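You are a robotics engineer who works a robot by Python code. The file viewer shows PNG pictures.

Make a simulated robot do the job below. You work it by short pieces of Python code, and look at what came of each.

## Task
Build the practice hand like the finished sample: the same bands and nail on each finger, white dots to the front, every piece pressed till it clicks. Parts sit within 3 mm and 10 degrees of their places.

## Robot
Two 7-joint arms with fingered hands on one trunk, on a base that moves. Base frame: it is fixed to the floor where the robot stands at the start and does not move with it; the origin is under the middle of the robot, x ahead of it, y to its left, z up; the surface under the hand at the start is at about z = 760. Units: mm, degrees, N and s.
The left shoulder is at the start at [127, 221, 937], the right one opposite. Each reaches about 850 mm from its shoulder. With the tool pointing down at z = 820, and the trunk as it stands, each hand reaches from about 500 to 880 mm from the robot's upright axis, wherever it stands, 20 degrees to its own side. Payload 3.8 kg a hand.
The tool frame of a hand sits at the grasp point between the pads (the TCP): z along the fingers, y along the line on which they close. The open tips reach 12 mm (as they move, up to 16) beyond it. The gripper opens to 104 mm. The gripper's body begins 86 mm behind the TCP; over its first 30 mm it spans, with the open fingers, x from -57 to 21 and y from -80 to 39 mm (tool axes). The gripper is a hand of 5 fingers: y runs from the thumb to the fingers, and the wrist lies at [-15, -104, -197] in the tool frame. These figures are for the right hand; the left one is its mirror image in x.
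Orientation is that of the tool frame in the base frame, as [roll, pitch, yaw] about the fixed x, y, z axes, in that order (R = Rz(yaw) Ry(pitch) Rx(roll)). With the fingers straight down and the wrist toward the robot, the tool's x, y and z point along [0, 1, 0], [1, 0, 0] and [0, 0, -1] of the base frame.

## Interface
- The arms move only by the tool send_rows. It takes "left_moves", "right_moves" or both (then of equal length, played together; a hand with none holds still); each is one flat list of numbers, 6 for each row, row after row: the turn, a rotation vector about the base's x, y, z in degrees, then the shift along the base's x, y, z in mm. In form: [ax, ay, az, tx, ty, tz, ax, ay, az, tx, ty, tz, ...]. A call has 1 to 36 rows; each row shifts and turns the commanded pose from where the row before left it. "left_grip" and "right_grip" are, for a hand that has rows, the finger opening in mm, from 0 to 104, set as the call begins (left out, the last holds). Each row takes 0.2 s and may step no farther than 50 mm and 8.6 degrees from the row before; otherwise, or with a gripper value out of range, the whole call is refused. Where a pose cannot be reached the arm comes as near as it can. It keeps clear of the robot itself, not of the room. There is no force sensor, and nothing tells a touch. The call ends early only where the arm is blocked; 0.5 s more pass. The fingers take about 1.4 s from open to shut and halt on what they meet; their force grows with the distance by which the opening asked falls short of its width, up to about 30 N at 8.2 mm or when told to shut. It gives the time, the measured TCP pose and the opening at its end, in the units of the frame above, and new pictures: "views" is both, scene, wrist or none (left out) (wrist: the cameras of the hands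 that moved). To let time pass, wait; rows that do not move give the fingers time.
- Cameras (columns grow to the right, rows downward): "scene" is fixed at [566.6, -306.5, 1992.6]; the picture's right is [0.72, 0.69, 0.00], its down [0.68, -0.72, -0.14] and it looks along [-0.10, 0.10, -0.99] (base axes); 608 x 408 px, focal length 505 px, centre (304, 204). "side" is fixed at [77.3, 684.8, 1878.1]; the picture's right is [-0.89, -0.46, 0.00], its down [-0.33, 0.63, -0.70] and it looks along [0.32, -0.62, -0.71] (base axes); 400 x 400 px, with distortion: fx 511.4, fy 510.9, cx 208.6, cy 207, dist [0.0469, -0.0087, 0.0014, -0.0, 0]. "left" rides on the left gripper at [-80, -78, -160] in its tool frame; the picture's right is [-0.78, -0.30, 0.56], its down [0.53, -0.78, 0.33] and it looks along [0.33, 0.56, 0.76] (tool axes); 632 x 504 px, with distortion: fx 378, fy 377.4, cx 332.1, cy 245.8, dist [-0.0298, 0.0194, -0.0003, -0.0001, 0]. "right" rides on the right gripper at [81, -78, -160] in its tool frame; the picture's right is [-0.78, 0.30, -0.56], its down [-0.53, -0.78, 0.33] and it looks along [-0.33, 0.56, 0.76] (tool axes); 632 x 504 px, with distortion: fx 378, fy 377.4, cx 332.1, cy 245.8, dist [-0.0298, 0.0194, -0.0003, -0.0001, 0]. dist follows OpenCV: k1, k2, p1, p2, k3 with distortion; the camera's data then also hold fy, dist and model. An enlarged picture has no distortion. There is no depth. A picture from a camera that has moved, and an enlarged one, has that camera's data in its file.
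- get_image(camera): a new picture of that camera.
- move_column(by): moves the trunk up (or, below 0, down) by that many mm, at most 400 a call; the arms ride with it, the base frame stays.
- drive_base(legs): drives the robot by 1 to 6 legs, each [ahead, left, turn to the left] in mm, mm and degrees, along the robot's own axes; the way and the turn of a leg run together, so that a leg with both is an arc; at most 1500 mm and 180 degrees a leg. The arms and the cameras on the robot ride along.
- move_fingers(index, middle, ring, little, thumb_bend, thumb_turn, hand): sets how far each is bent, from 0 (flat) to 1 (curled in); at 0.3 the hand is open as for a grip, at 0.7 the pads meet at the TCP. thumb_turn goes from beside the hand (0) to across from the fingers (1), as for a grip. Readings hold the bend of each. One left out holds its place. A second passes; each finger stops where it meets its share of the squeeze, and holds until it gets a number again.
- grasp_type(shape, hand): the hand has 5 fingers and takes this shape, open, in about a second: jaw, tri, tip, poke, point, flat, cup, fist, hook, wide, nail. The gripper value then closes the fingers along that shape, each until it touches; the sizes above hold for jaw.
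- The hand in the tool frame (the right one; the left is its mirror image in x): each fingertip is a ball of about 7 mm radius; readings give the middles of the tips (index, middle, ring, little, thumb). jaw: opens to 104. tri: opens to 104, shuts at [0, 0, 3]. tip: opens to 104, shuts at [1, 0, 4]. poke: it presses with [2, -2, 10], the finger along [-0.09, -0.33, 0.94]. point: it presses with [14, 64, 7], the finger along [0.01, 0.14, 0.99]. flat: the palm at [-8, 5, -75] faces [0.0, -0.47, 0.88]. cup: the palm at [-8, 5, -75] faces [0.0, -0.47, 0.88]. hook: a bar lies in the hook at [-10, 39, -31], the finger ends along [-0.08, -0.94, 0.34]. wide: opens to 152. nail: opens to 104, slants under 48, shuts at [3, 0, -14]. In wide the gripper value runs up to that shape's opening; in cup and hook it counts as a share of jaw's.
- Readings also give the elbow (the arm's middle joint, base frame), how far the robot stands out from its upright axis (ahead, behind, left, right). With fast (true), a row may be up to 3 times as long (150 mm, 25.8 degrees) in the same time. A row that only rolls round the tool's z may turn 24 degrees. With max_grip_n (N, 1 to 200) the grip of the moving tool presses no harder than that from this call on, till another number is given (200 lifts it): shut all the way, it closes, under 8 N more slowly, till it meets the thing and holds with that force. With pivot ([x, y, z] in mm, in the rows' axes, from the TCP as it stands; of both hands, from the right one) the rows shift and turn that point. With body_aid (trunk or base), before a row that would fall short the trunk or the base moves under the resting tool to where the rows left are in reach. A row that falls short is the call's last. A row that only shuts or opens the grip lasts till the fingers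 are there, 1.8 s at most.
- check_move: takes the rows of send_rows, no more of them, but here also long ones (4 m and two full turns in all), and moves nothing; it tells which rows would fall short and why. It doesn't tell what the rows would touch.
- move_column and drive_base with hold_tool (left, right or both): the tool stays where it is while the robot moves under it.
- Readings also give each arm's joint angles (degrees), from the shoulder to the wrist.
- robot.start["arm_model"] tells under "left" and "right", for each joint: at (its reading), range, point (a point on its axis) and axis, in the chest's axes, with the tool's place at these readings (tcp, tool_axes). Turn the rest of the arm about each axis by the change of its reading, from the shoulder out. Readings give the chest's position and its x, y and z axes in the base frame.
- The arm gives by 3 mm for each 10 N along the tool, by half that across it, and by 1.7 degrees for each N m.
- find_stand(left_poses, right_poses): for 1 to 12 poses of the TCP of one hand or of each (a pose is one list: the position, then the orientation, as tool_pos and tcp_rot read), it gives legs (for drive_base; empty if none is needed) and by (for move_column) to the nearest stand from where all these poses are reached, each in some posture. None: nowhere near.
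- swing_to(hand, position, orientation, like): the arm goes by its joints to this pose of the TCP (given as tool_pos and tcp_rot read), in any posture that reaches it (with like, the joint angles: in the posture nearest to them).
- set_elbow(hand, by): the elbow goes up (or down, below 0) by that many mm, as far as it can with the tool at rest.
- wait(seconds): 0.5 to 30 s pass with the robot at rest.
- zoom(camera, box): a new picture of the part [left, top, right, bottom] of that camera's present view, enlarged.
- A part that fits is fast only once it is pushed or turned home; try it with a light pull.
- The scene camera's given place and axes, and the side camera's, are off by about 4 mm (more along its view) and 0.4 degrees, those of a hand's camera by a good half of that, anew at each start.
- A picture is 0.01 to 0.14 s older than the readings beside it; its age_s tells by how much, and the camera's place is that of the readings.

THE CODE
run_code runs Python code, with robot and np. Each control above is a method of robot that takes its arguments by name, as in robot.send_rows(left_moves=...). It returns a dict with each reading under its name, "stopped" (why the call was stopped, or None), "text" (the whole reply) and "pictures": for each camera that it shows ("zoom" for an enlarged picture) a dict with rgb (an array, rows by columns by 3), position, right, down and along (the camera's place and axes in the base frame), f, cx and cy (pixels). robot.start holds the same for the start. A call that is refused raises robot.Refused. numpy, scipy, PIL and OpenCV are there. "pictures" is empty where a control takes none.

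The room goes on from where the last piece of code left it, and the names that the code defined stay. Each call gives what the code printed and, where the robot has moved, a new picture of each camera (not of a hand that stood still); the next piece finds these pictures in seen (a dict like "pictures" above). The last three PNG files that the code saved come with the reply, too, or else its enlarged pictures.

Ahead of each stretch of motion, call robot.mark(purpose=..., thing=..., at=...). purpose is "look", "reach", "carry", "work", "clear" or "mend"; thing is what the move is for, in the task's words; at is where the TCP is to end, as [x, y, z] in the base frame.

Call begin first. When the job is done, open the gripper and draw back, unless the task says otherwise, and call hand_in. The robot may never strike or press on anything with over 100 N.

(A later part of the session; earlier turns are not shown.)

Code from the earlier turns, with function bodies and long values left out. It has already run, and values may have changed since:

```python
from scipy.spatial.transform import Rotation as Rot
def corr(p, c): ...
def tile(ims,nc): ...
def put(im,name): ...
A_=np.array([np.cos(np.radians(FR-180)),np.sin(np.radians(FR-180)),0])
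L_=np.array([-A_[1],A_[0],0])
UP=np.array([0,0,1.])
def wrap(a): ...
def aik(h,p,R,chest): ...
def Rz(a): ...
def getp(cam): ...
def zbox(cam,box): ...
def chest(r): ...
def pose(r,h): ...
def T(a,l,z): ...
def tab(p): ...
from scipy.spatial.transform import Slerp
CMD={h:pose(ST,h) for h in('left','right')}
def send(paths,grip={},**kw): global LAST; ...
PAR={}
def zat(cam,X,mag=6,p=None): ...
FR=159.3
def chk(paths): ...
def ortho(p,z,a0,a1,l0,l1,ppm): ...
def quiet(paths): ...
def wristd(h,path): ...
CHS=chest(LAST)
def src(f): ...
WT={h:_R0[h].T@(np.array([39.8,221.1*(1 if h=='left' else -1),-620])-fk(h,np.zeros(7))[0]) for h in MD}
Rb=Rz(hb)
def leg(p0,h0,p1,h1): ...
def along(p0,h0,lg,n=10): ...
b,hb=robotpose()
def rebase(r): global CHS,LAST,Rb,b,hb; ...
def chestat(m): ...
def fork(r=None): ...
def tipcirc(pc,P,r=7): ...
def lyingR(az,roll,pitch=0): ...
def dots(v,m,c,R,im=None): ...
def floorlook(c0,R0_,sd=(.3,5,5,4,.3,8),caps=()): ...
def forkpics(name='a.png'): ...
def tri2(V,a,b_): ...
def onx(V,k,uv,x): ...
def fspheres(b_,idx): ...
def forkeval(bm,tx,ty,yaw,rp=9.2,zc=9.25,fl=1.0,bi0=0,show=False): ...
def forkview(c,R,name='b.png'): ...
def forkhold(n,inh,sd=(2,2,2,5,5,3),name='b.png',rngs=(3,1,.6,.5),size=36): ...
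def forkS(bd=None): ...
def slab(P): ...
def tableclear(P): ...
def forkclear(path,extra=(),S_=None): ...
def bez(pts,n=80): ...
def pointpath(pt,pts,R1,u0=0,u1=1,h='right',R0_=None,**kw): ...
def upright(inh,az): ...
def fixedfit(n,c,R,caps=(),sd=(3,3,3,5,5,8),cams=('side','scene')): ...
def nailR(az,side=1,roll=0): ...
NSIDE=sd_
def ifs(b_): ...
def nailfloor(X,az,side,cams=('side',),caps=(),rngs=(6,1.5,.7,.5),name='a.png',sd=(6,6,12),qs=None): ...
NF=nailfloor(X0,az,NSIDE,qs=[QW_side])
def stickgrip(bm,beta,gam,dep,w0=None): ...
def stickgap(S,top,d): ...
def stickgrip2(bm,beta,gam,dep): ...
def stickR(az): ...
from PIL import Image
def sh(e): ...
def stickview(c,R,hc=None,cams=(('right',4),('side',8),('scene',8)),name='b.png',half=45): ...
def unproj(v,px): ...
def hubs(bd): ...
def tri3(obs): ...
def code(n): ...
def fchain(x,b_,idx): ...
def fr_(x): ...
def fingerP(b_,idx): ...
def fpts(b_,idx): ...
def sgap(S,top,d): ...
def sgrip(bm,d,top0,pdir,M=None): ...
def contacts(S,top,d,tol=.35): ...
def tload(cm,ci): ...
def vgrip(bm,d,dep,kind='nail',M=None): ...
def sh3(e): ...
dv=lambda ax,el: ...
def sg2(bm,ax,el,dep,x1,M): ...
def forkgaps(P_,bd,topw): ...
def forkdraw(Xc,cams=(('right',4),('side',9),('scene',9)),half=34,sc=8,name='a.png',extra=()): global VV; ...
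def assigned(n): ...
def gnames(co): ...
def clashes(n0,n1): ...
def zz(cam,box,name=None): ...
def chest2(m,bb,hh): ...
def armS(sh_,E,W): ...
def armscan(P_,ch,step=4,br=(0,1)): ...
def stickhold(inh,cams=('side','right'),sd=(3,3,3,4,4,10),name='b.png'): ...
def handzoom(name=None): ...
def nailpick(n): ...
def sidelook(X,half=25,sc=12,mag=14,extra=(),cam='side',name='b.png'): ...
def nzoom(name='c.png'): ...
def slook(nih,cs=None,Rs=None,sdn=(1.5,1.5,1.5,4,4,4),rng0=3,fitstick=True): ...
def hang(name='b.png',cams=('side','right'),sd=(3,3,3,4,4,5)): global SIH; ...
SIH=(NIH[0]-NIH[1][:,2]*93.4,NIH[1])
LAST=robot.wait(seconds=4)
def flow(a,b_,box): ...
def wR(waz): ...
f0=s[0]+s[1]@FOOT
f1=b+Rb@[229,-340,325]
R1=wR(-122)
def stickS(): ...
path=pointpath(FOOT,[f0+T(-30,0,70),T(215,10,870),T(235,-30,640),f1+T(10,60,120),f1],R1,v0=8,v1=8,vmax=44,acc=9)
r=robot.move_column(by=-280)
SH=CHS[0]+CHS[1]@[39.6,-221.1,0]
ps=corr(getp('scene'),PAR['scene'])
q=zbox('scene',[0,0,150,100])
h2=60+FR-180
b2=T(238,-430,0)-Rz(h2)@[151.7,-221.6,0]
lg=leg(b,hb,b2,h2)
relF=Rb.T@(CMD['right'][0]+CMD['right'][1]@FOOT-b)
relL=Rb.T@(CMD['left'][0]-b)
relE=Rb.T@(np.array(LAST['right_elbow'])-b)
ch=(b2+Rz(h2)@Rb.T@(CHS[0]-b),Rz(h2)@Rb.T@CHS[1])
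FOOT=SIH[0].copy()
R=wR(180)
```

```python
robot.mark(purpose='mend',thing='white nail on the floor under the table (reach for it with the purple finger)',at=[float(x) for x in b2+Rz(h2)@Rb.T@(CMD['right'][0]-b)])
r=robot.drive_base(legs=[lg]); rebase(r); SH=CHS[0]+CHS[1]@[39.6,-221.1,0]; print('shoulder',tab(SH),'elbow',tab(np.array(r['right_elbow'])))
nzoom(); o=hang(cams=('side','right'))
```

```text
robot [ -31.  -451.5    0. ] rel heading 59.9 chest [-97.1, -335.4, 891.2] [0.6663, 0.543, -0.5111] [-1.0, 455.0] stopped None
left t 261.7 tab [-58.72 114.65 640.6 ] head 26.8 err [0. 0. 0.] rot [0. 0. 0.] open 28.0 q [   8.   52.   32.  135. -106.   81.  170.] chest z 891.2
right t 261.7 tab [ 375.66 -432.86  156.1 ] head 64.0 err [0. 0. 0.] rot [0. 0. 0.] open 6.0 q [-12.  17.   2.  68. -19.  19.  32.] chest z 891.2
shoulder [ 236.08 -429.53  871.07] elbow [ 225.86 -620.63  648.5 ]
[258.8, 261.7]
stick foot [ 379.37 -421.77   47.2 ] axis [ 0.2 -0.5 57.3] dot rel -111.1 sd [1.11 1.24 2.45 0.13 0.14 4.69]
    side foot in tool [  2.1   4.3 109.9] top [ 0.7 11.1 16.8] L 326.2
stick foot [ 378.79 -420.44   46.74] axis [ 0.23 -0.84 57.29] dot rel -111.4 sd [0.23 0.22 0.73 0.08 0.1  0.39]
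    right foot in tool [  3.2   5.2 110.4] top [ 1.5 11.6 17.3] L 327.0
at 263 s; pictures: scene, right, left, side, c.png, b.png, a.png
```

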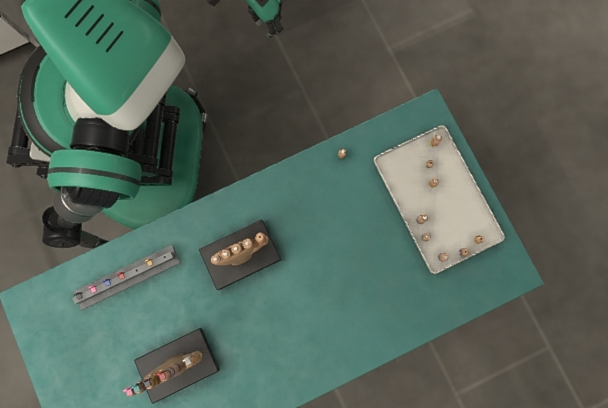

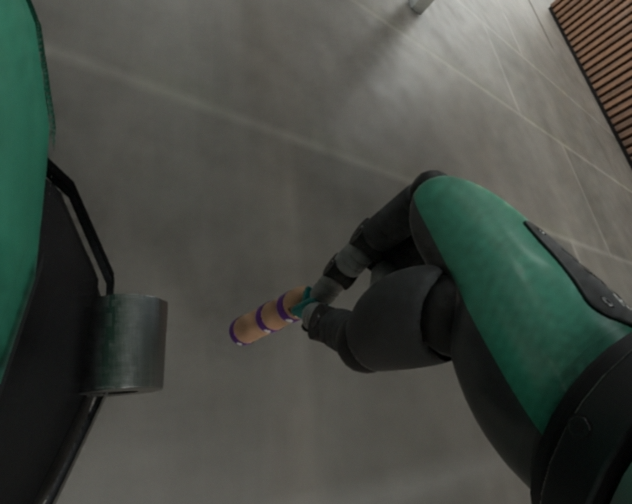

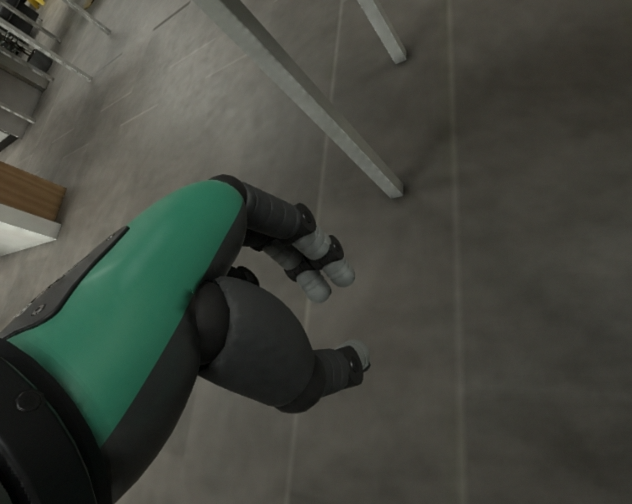

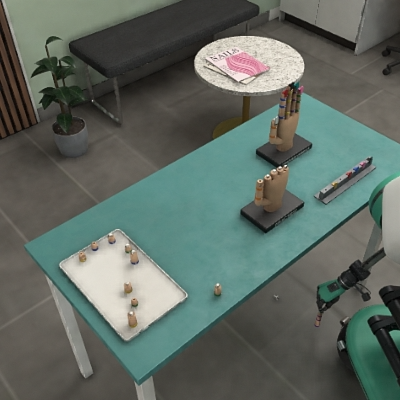

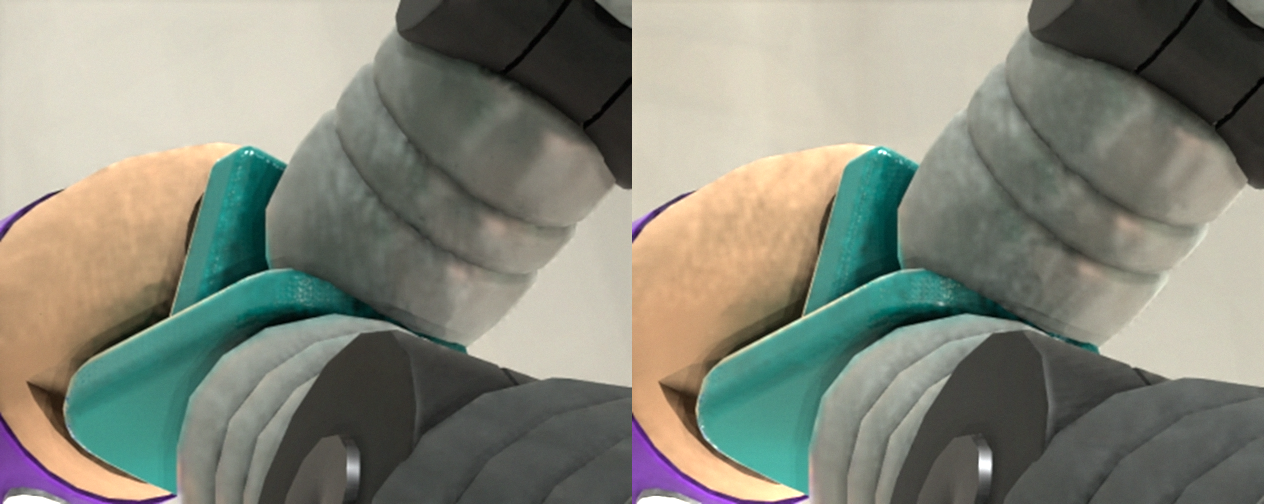

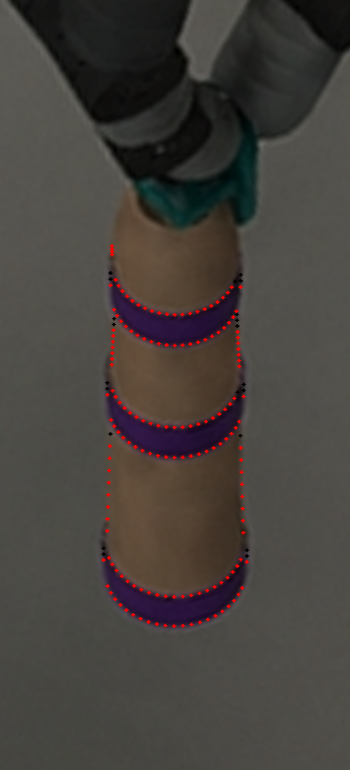

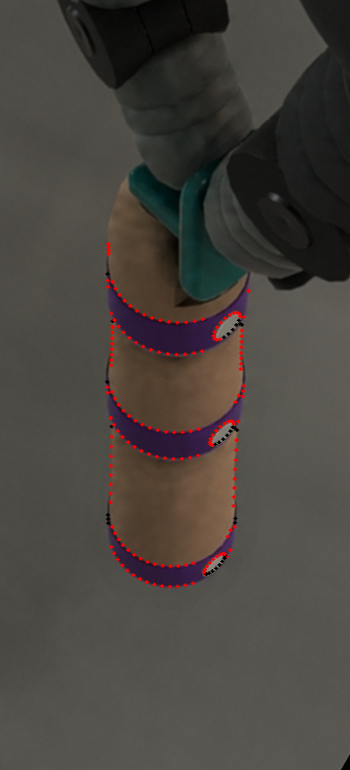

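```python
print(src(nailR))
NF=nailfloor(NF[0],NF[2],NSIDE,cams=('side',))
FOOT=SIH[0].copy(); cN,RN=NF[0],NF[1]
def corner(cN,RN,gx=0,gz=0): X=cN+RN@[6.85-9.9-gx,0,3.85+9.9+gz]; X[2]=0; return X
fc=corner(cN,RN,3,3); print('foot place',tab(fc))
s=CMD['right']; f0=s[0]+s[1]@FOOT; R1=wR(-178)
path=pointpath(FOOT,[f0+T(80,-15,-8),fc+T(-60,-4,32),fc+UP*28],R1,v0=8,v1=6,vmax=34,acc=8)
print(len(path),[tab(x[0]+x[1]@FOOT).round().tolist() for x in path],wristd('right',path).round())
print(quiet({'right':path+[(path[-1][0]-UP*12,R1),(path[-1][0]-UP*24,R1)]}))
def edge(P_,q3=(0,)):
    Q,E,Ec=aik('right',*P_,CHS); W=P_[0]+P_[1]@WT['right']; sh_=CHS[0]+CHS[1]@[39.6,-221.1,0]
    return [round(slab(armS(sh_,E[np.abs(wrap(Q[0,:,2]-q)).argmin()],W)).min()) for q in q3]
print([edge(P_,(-30,0,30)) for P_ in path])
```

```text
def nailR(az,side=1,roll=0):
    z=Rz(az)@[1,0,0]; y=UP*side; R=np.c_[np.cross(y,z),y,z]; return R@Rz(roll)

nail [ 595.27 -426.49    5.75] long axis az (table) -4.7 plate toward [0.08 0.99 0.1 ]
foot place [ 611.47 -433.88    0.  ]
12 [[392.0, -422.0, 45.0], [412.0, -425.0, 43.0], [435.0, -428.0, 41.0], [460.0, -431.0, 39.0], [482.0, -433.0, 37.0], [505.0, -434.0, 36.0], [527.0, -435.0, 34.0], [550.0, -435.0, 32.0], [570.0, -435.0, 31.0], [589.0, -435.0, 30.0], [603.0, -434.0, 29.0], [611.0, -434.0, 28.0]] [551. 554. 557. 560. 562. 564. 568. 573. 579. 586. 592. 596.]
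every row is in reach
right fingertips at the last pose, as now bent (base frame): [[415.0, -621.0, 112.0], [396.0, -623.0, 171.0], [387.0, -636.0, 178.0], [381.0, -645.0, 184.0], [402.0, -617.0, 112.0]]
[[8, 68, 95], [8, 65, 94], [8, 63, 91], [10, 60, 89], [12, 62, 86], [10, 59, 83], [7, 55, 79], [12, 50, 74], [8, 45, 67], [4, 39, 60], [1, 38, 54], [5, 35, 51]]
at 263 s; pictures: scene, side, a.png
```

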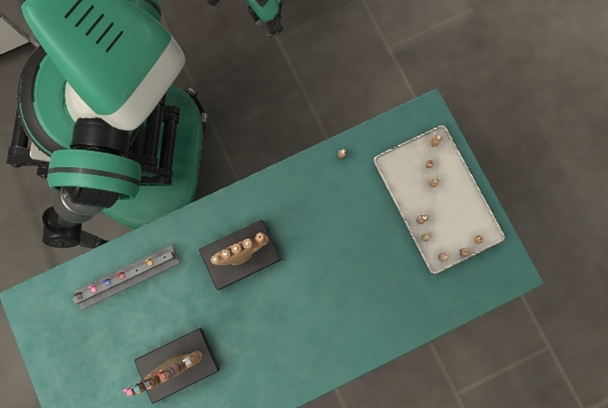

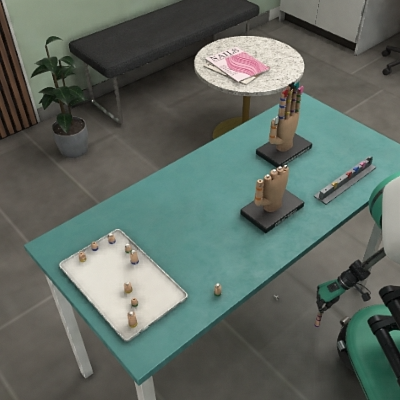

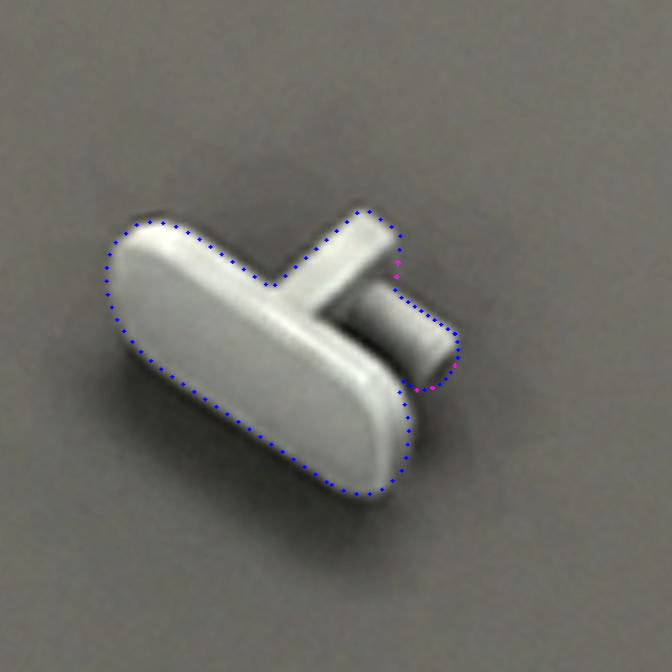

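```python
def edgenow():
    p,R=pose(LAST,'right'); ch=chest(LAST); e=slab(armS(ch[0]+ch[1]@[39.6,-221.1,0],np.array(LAST['right_elbow']),p+R@WT['right'])).min(); print('elbow',tab(np.array(LAST['right_elbow'])).round(),'edge clearance',round(e)); return e
robot.mark(purpose='mend',thing='white nail on the floor under the table (reach behind it with the purple finger)',at=[float(x) for x in path[-1][0]])
r=send({'right':path[:7]}); e=edgenow()
if e>35 and LAST['right_joint angles'][2]>-12:
    r=send({'right':path[7:]}); edgenow()
    o=hang(cams=('side','right'))
```

```text
right t 264.6 tab [ 515.54 -440.93  142.1 ] head 18.6 err [-0.23 -0.31 -1.59] rot [-0.1  -0.04 -0.12] open 6.0 q [  5.   5.  28.  60. -11.   0.  33.] chest z 891.3
elbow [ 218. -537.  594.] edge clearance 78
right t 266.2 tab [ 596.95 -435.72  138.  ] head -3.7 err [-1.76 -1.41  0.14] rot [ 0.12 -0.09 -0.19] open 6.1 q [ 30.   0.  61.  45. -25.  -5.  27.] chest z 891.3
elbow [ 265. -432.  580.] edge clearance 58
stick foot [ 609.16 -435.89   28.98] axis [ 0.53 -0.15 57.3 ] dot rel -179.7 sd [0.98 1.44 2.41 0.15 0.15 1.18]
    side foot in tool [  3.6   5.2 110.7] top [ 1.8 12.7 17.7] L 327.4
stick foot [ 609.35 -436.09   29.02] axis [ 0.04 -0.25 57.3 ] dot rel -179.5 sd [0.22 0.2  0.68 0.08 0.09 0.39]
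    right foot in tool [  3.4   5.4 110.7] top [ 1.4 12.1 17.6] L 327.4
at 267 s; pictures: scene, right, side, b.png, a.png
```

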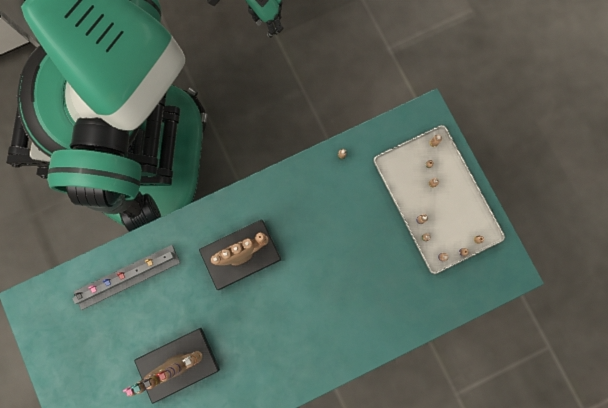

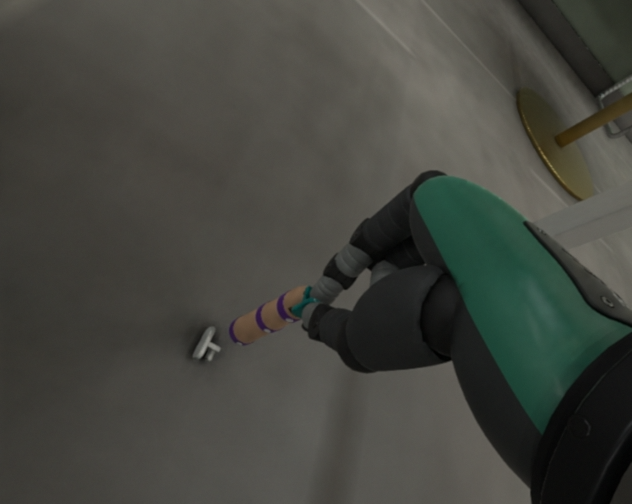

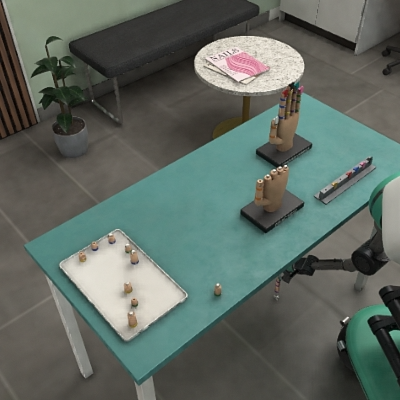

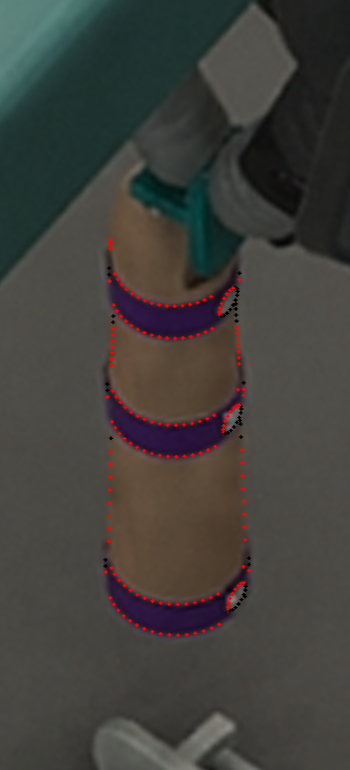

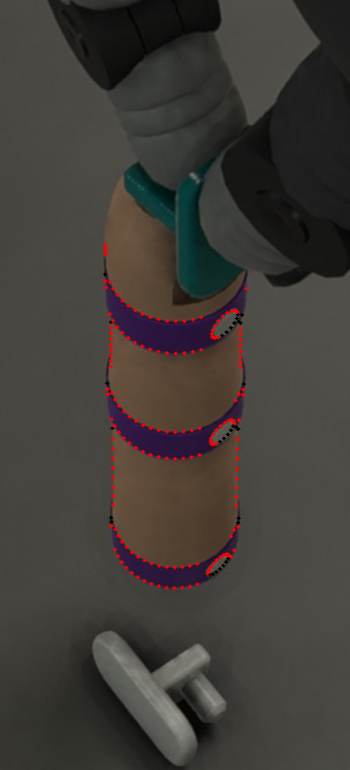

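```python
def stickcaps(c,R): return [(c+R@UP*z,10) for z in np.arange(6,95,6)]
def nailpair(NF,foot,name='c.png'):
    out={}
    for cam in('side','right'):
        out[cam]=nailfloor(NF[0],NF[2],NSIDE,cams=(cam,),caps=stickcaps(*foot[cam]),name=name if cam=='right' else 'd.png')
        print('   ',cam,'foot in nail axes',(out[cam][1].T@(foot[cam][0]+UP*(5.75-foot[cam][0][2])-out[cam][0])).round(1),'foot z',foot[cam][0][2].round(1))
    put(tile([np.array(Image.open(f)) for f in('d.png',name)],2),name); return out
nn=nailpair(NF,o)
```

```text
nail [ 595.28 -426.47    5.75] long axis az (table) -4.7 plate toward [0.08 0.99 0.1 ]
    side foot in nail axes [-8.2  0.9 14.6] foot z 29.0
nail [ 594.47 -426.91    5.75] long axis az (table) -3.6 plate toward [0.06 0.99 0.1 ]
    right foot in nail axes [-8.2  0.9 15.4] foot z 29.0
at 267 s; pictures: d.png, c.png
```

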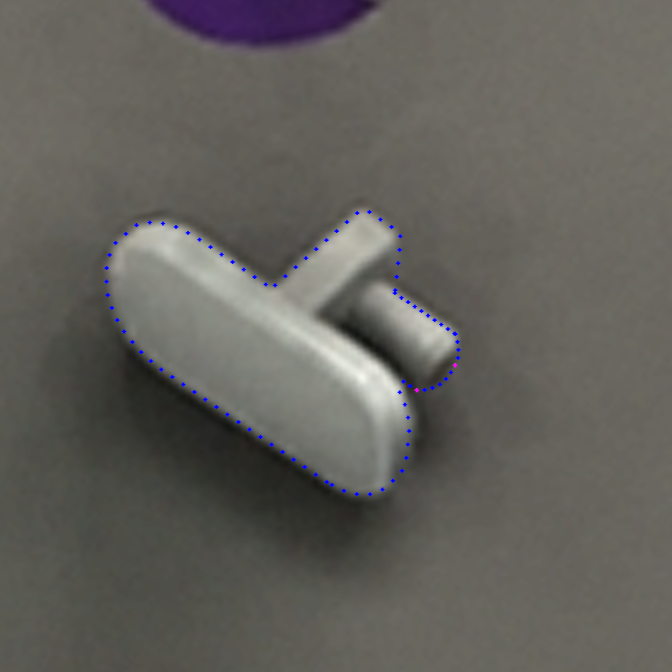

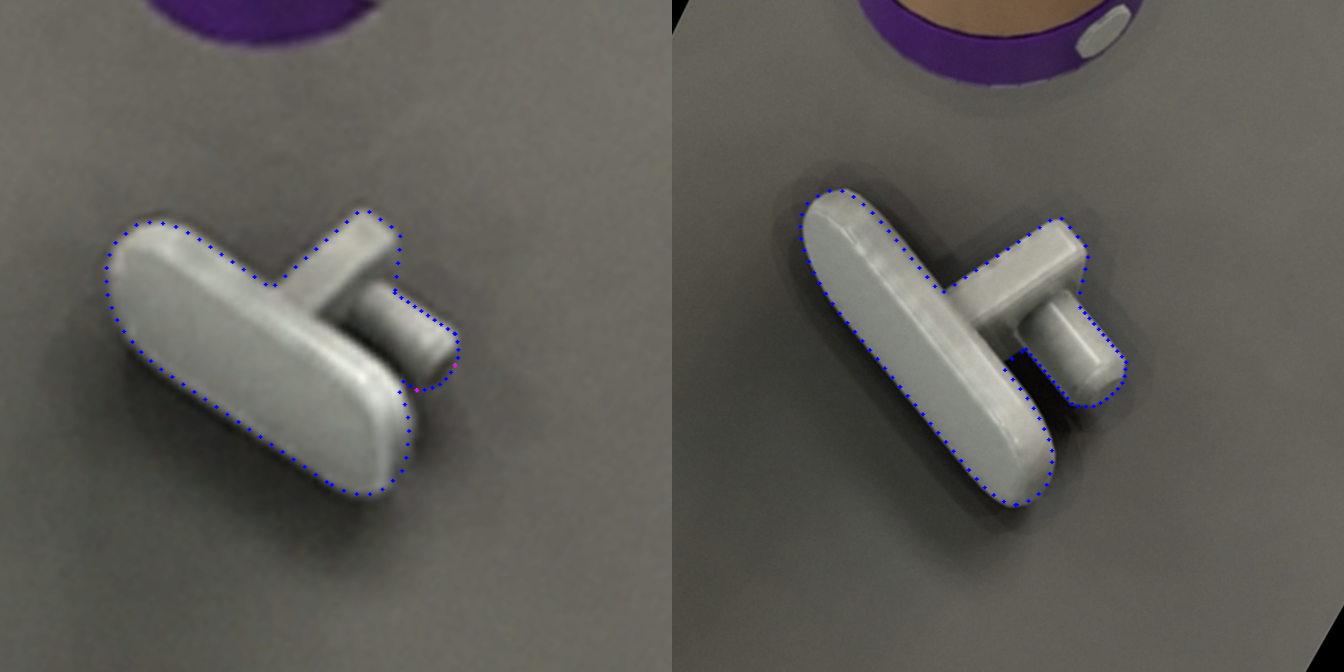

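```python
s=CMD['right']; dl=RN@[2.4,0,2.2]; dl[2]=0
path=[(s[0]+dl*u-UP*z,s[1]) for u,z in((.6,5),(1,13),(1,20),(1,24.5))]; assert chk({'right':path})
r=send({'right':path}); edgenow(); o=hang(cams=('side','right')); nn=nailpair(NF,o)
```

```text
right t 268.1 tab [ 599.38 -433.09  111.6 ] head -3.6 err [-1.72 -0.98 -1.76] rot [ 0.11 -0.19 -0.09] open 6.2 q [ 40.   8.  80.  24. -34.   7.  15.] chest z 891.3
elbow [ 321. -420.  590.] edge clearance 33
stick foot [ 613.8  -433.23    3.96] axis [-0.58 -0.17 57.3 ] dot rel -177.8 sd [0.99 1.43 2.41 0.16 0.15 1.3 ]
    side foot in tool [  3.2   6.9 110.3] top [ 1.3 12.7 17.1] L 327.5
stick foot [ 612.8  -433.83    3.82] axis [-0.51  0.11 57.3 ] dot rel -175.7 sd [0.22 0.2  0.66 0.07 0.09 0.4 ]
    right foot in tool [  2.5   6.  110.4] top [ 1.1 11.8 17.2] L 327.2
nail [ 595.4  -426.44    5.75] long axis az (table) -3.7 plate toward [0.06 0.99 0.1 ]
    side foot in nail axes [-5.6  0.6 18.8] foot z 4.0
nail [ 594.52 -426.52    5.75] long axis az (table) -3.0 plate toward [0.05 0.99 0.1 ]
    right foot in nail axes [-6.3  0.7 18.6] foot z 3.8
at 269 s; pictures: scene, right, side, a.png, d.png, c.png
```

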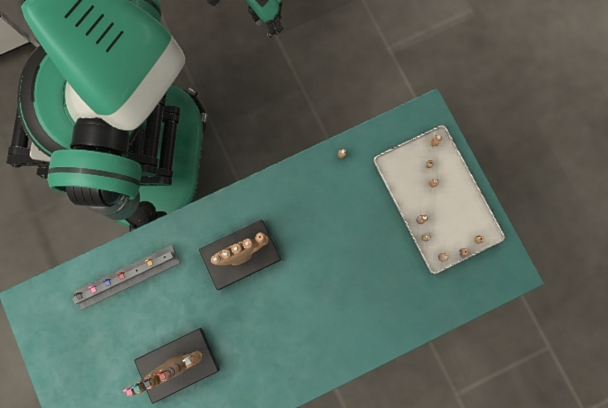

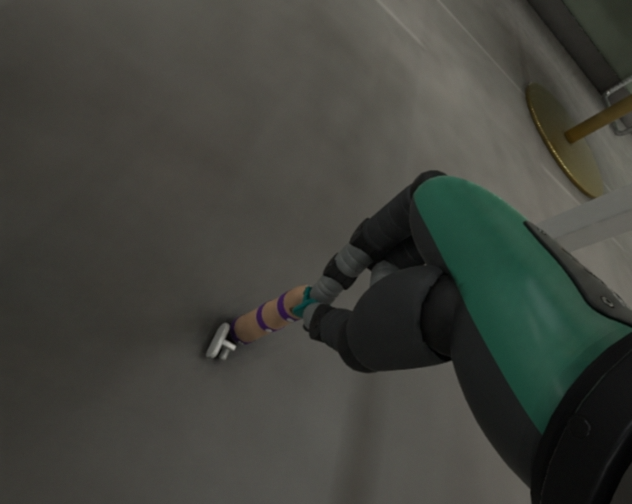

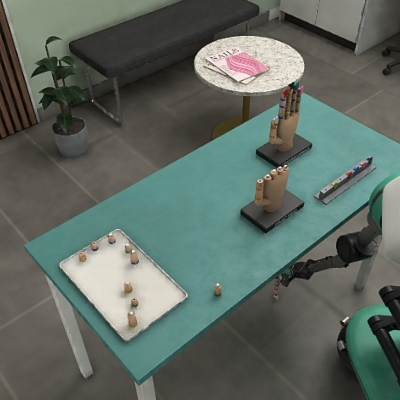

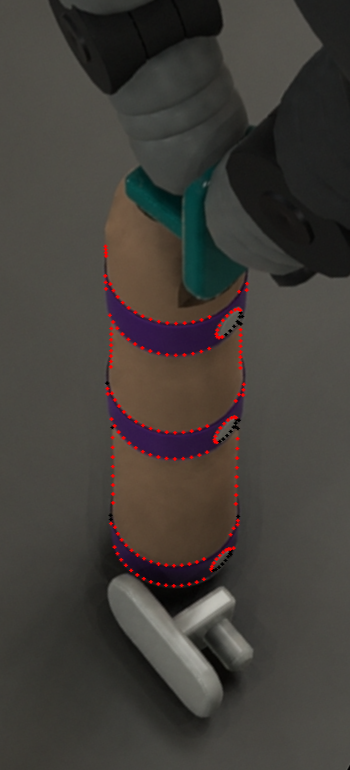

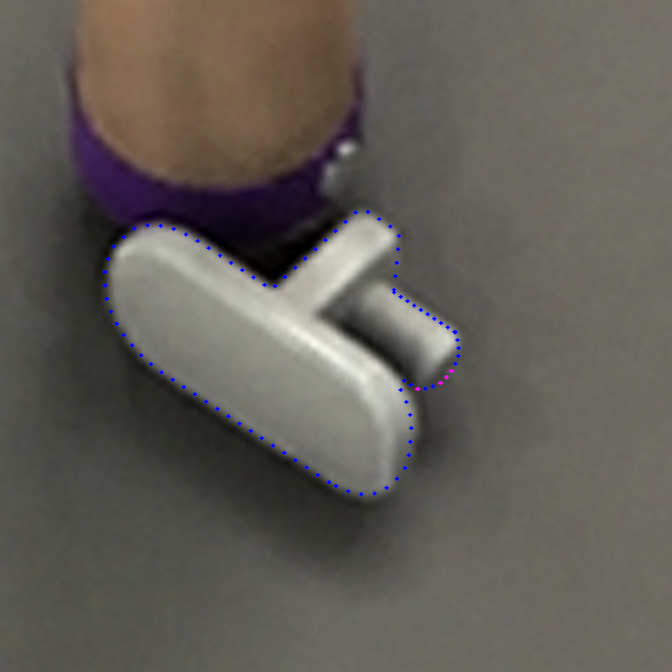

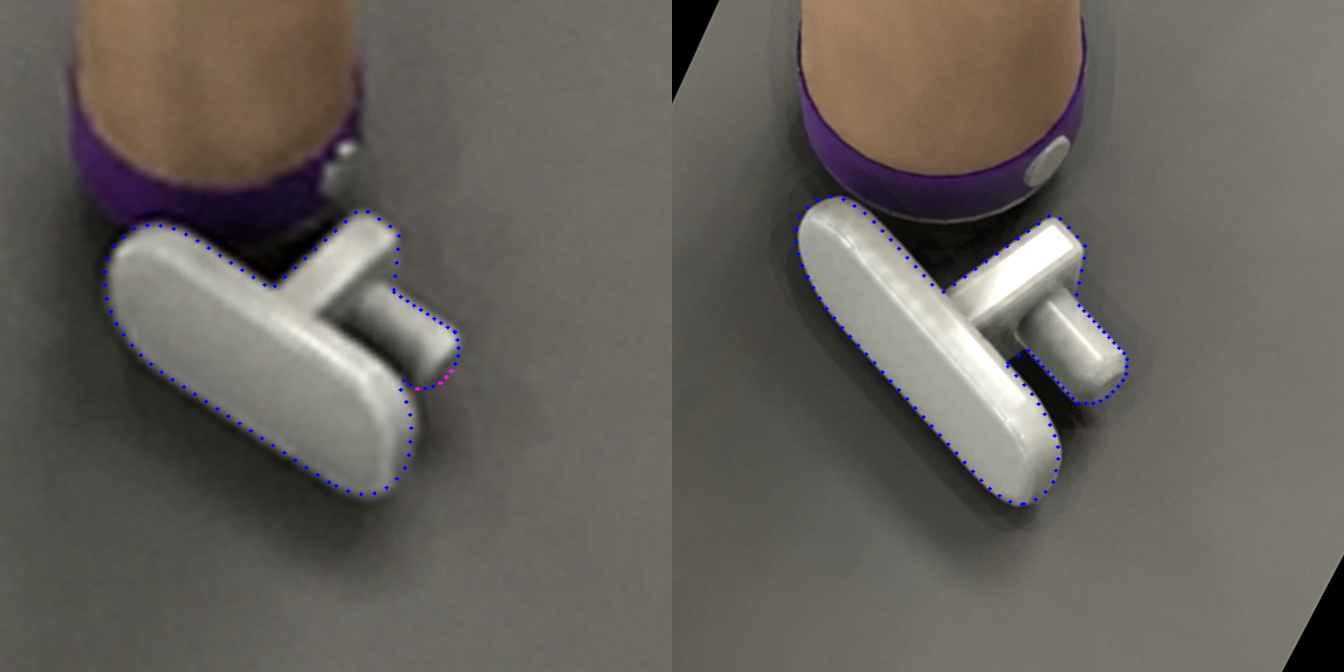

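```python
def drag(steps,azs,R1=None,dz=0):
    s=CMD['right']; f=s[0]+s[1]@FOOT; out=[]; n=len(steps); sl=Slerp([0,1],Rot.from_matrix([s[1],s[1] if R1 is None else R1])); tot=np.cumsum(steps)/np.sum(steps)
    for st,az,u in zip(steps,azs,tot):
        f=f+T(np.cos(np.radians(az)),np.sin(np.radians(az)),0)*st; R=sl(min(u,1)).as_matrix(); out.append((f+UP*dz*u-R@FOOT,R))
    return out
path=drag([4,5,7,9,10,11,11,9],[140,145,150,157,165,173,180,184],dz=-.5); assert chk({'right':path})
robot.mark(purpose='mend',thing='white nail (draw it out from under the table)',at=[float(x) for x in T(380,-420,112)])
r=send({'right':path}); edgenow(); o=hang(cams=('side','right'))
def guess(o,azt):
    R=nailR(azt+FR-180,NSIDE,6*NSIDE); c=o['side'][0]-R@[-3.2,0,13.9]; c[2]=5.75; return c,R,azt+FR-180
nn=nailpair(guess(o,25),o)
```

```text
right t 273.6 tab [ 537.94 -417.61  113.8 ] head -3.7 err [-1.1  -1.26  0.94] rot [ 0.12 -0.09 -0.19] open 5.9 q [ 17.  12.  11.  44. 114.  23. -62.] chest z 891.1
elbow [ 274. -495.  589.] edge clearance 54
stick foot [ 544.73 -418.72    3.01] axis [ 3.64  0.03 57.18] dot rel 178.6 sd [0.8  1.46 2.46 0.15 0.15 1.09]
    side foot in tool [  1.    0.2 111.6] top [-0.1 12.8 19. ] L 326.4
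stick foot [ 544.91 -417.55    3.71] axis [ 3.01 -0.22 57.22] dot rel 179.0 sd [0.17 0.2  0.63 0.08 0.09 0.36]
    right foot in tool [  2.2   0.3 110.9] top [ 0.6 11.9 18.2] L 325.8
nail [ 538.59 -423.68    5.75] long axis az (table) 23.2 plate toward [-0.39  0.91  0.1 ]
    side foot in nail axes [ 2.1 -0.2  7.6] foot z 3.0
nail [ 537.65 -422.54    5.75] long axis az (table) 23.2 plate toward [-0.39  0.91  0.1 ]
    right foot in nail axes [ 1.7 -0.2  8.6] foot z 3.7
at 274 s; pictures: scene, right, side, a.png, d.png, c.png
```

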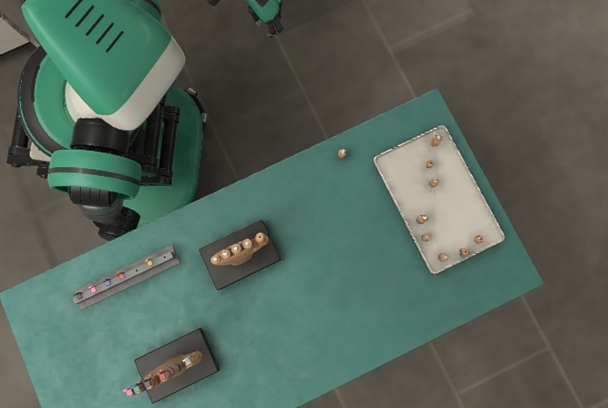

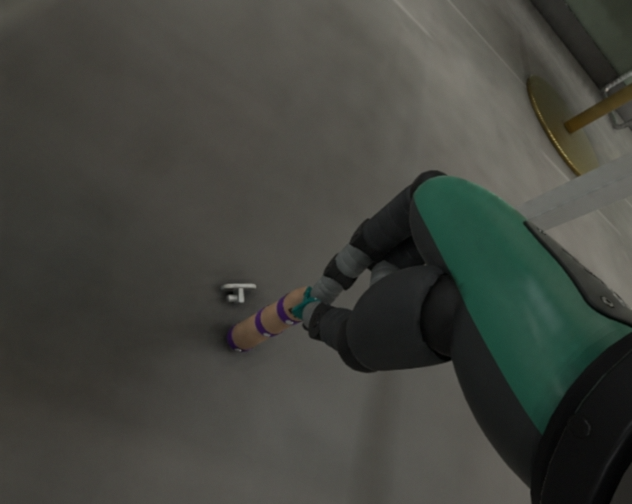

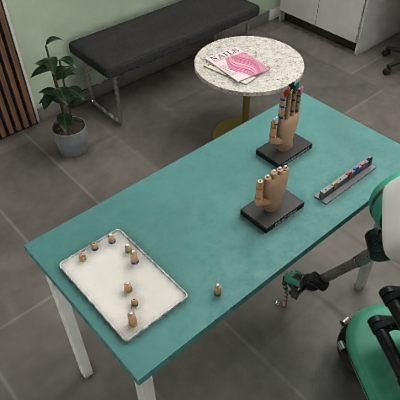

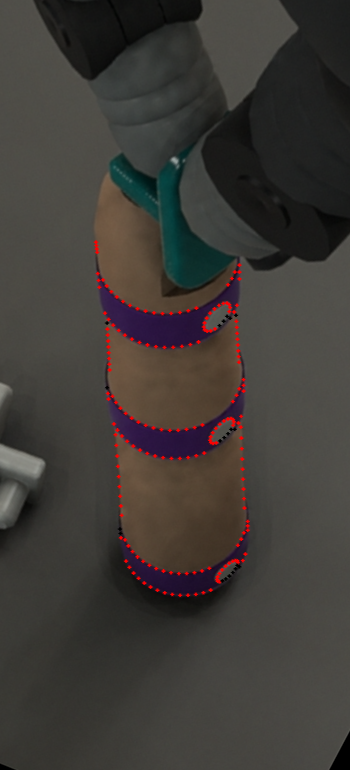

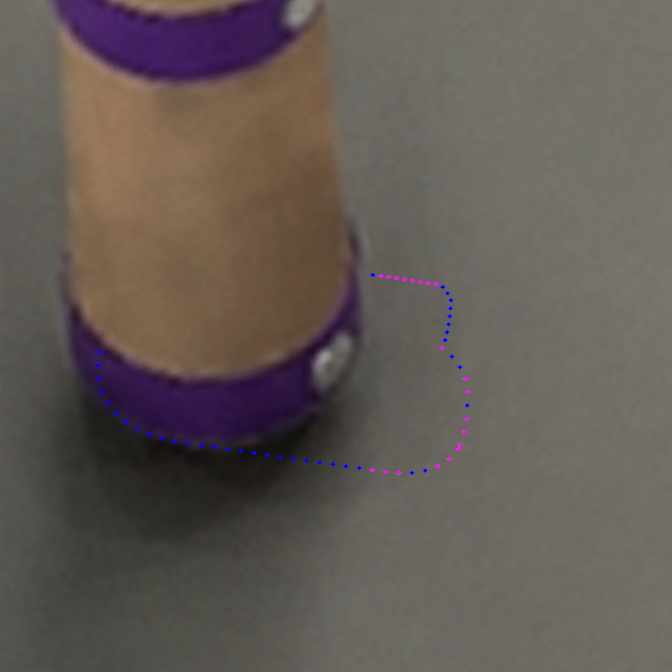

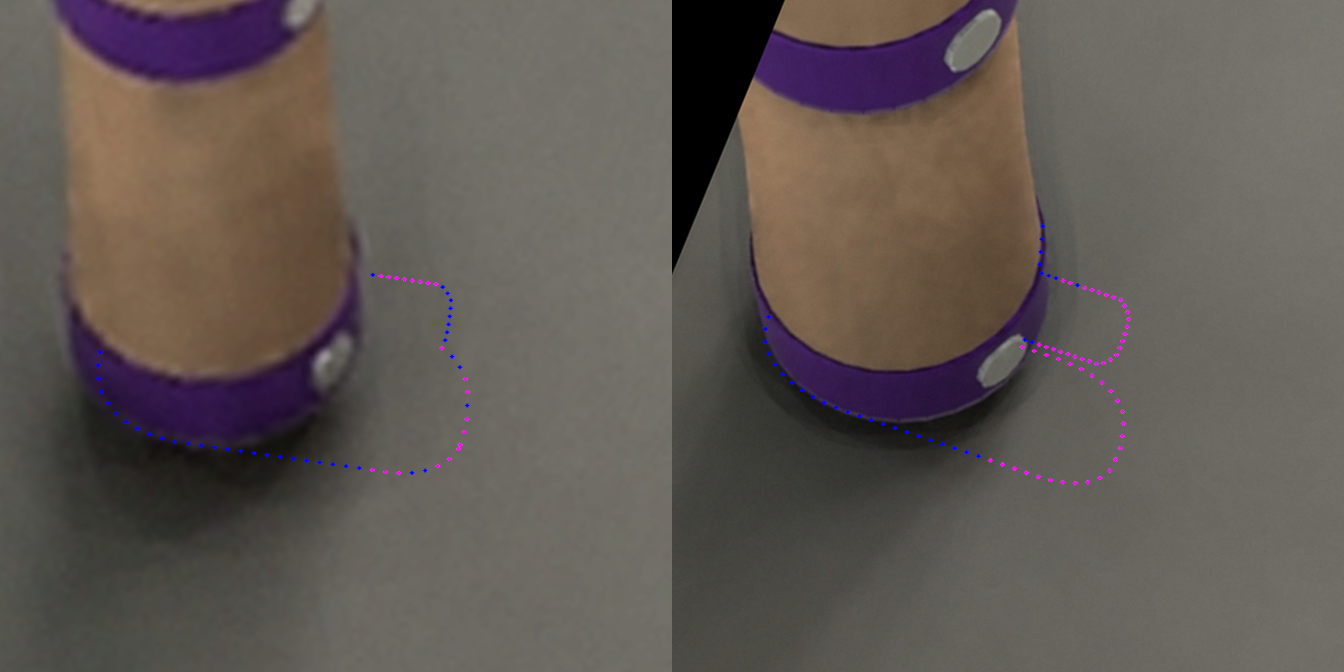

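```python
print(r['text'][:900])
pr=corr(getp('right'),PAR['right']); o_,d_=unproj(pr,(239,292)); X=o_+d_*((6-o_[2])/d_[2]); print(tab(X))
ims=[]
for cam,mag in(('right',5),('side',10)):
    q=zat(cam,X,mag=mag); pc=corr(q,PAR[cam]); ov=ortho(q,8,X@A_-35,X@A_+35,X@L_-35,X@L_+35,9); ims.append(np.clip((ov if isinstance(ov,np.ndarray) else ov['rgb'])*1.5,0,255).astype(np.uint8))
put(tile(ims,2),'a.png'); nzoom(); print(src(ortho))
```

```text
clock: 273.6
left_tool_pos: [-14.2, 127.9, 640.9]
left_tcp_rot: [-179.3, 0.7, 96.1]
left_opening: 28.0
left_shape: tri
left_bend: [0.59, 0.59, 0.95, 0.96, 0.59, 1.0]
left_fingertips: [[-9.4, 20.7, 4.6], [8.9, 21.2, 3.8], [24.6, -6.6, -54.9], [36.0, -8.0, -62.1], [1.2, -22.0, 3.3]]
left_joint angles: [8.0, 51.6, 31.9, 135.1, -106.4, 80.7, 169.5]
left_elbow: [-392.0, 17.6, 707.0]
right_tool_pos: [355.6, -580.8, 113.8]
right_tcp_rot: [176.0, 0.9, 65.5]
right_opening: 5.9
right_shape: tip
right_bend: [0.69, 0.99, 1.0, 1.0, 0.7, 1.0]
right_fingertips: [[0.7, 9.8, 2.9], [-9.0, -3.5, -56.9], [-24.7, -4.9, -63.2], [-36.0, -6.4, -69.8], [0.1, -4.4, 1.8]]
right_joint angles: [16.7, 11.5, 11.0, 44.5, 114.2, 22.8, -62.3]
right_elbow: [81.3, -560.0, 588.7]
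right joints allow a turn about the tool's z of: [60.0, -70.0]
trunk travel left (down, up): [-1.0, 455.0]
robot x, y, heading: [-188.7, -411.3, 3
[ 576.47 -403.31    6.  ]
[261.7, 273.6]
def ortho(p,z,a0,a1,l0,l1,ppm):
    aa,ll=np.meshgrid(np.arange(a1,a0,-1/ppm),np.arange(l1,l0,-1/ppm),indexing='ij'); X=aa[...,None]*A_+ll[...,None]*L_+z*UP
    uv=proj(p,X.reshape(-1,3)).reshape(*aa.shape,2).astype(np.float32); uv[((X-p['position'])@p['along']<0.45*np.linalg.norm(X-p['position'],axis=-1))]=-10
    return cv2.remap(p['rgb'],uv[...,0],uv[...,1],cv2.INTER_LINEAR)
at 274 s; pictures: a.png, c.png
```

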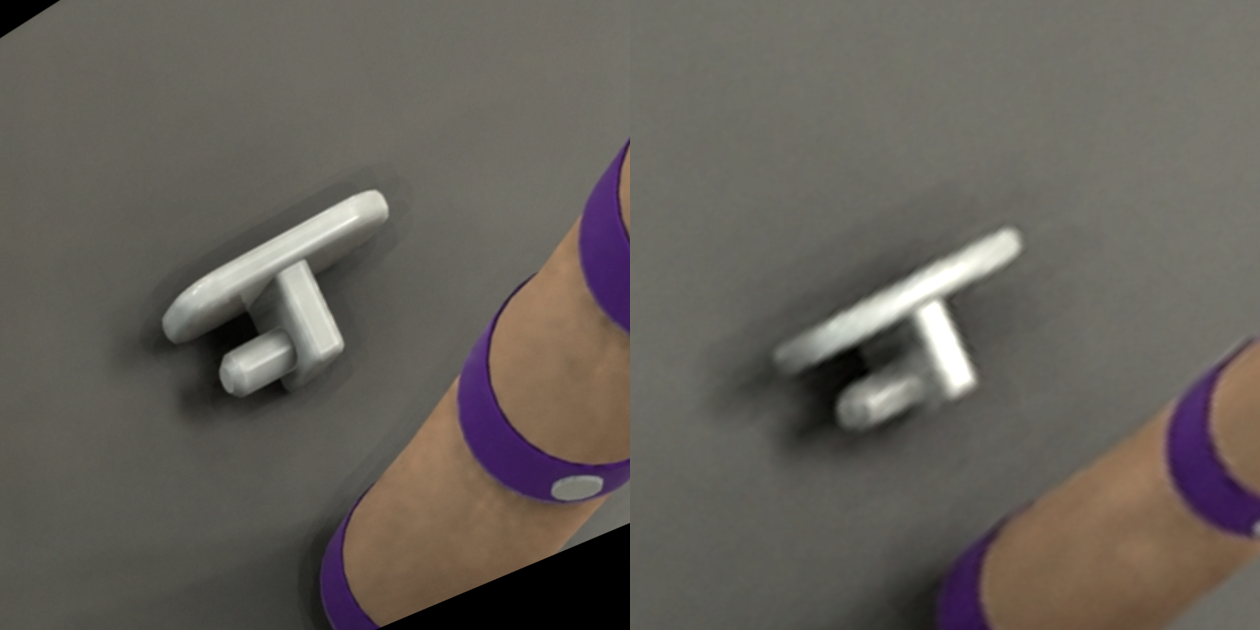

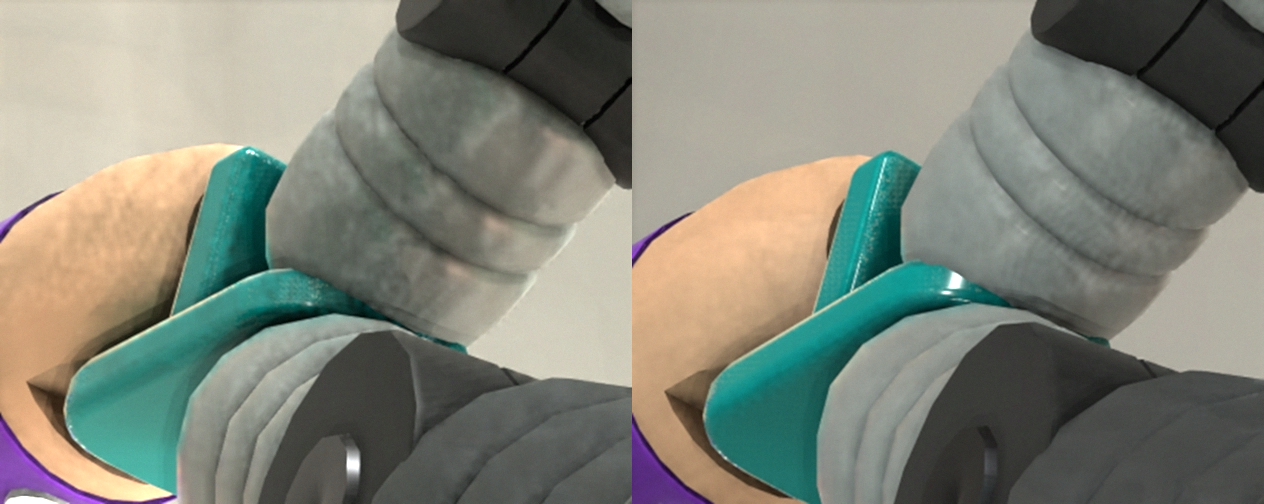

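```python
FOOT=SIH[0].copy()
nn=nailpair((T(573,-403,5.75),None,-62+FR-180),o)
NF=nn['side']; cN,RN=NF[0],NF[1]; COM=cN+RN@[5.5,0,2.06]; COM[2]=0; nrm=-RN[:,0]*[1,1,0]; nrm/=np.linalg.norm(nrm); print('normal az',np.degrees(np.arctan2(*tab(nrm)[1::-1]))%360,tab(COM))
def pushstart(COM,nrm,az,gap):
    u=T(np.cos(np.radians(az)),np.sin(np.radians(az)),0); return COM-u*4.3/(u@nrm)-nrm*9.9-u*gap
AZP=196; fs=pushstart(COM,nrm,AZP,4); print(tab(fs))
for waz in(-178,170,160):
    R=wR(waz); print('waz',waz)
    for d_ in(0,40,100,215):
        f=fs+T(np.cos(np.radians(AZP)),np.sin(np.radians(AZP)),0)*d_+UP*4; P_=(f-R@FOOT,R); oo=aik('right',*P_,CHS)
        if oo is None: print(d_,'far'); continue
        Q=oo[0]; print('  ',d_,[Q[1,np.abs(wrap(Q[1,:,2]-q)).argmin()][2:].round().tolist() for q in(0,30,60)])
```

```text
nail [ 571.64 -403.22    5.75] long axis az (table) -61.9 plate toward [0.88 0.47 0.1 ]
    side foot in nail axes [-30.9   3.2   1. ] foot z 3.0
nail [ 570.88 -402.94    5.75] long axis az (table) -61.7 plate toward [0.88 0.47 0.1 ]
    right foot in nail axes [-29.6   3.1   0.5] foot z 3.7
normal az 208.13937808210255 [ 577.43 -402.46    0.  ]
[ 594.23 -395.48    0.  ]
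waz -178
   0 [[1.0, 30.0, 107.0, 24.0, -47.0], [29.0, 30.0, 78.0, 17.0, -48.0], [62.0, 30.0, 22.0, 10.0, -24.0]]
   40 [[-2.0, 41.0, 113.0, 29.0, -50.0], [31.0, 41.0, 83.0, 17.0, -54.0], [59.0, 41.0, 31.0, 9.0, -30.0]]
   100 [[-1.0, 50.0, 109.0, 32.0, -48.0], [30.0, 50.0, 79.0, 19.0, -50.0], [59.0, 50.0, 19.0, 9.0, -17.0]]
   215 [[1.0, 56.0, 92.0, 37.0, -38.0], [32.0, 56.0, 52.0, 22.0, -28.0], [62.0, 56.0, -10.0, 17.0, 10.0]]
waz 170
   0 [[-0.0, 27.0, 119.0, 32.0, -50.0], [28.0, 27.0, 93.0, 25.0, -53.0], [62.0, 27.0, 53.0, 18.0, -48.0]]
   40 [[2.0, 40.0, 120.0, 35.0, -53.0], [30.0, 40.0, 97.0, 26.0, -59.0], [58.0, 40.0, 65.0, 17.0, -55.0]]
   100 [[-1.0, 50.0, 120.0, 40.0, -50.0], [30.0, 50.0, 94.0, 27.0, -58.0], [58.0, 50.0, 60.0, 16.0, -50.0]]
   215 [[0.0, 57.0, 105.0, 43.0, -41.0], [32.0, 57.0, 73.0, 28.0, -41.0], [62.0, 57.0, 26.0, 18.0, -18.0]]
waz 160
   0 [[2.0, 17.0, 120.0, 35.0, -46.0], [32.0, 17.0, 92.0, 31.0, -48.0], [61.0, 17.0, 60.0, 27.0, -46.0]]
   40 [[1.0, 36.0, 127.0, 42.0, -52.0], [29.0, 36.0, 103.0, 34.0, -58.0], [58.0, 36.0, 74.0, 25.0, -58.0]]
   100 [[-2.0, 48.0, 128.0, 47.0, -50.0], [30.0, 48.0, 102.0, 35.0, -58.0], [58.0, 48.0, 73.0, 23.0, -57.0]]
   215 [[0.0, 56.0, 114.0, 49.0, -42.0], [31.0, 56.0, 86.0, 34.0, -46.0], [62.0, 56.0, 49.0, 22.0, -35.0]]
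at 274 s; pictures: d.png, c.png
```

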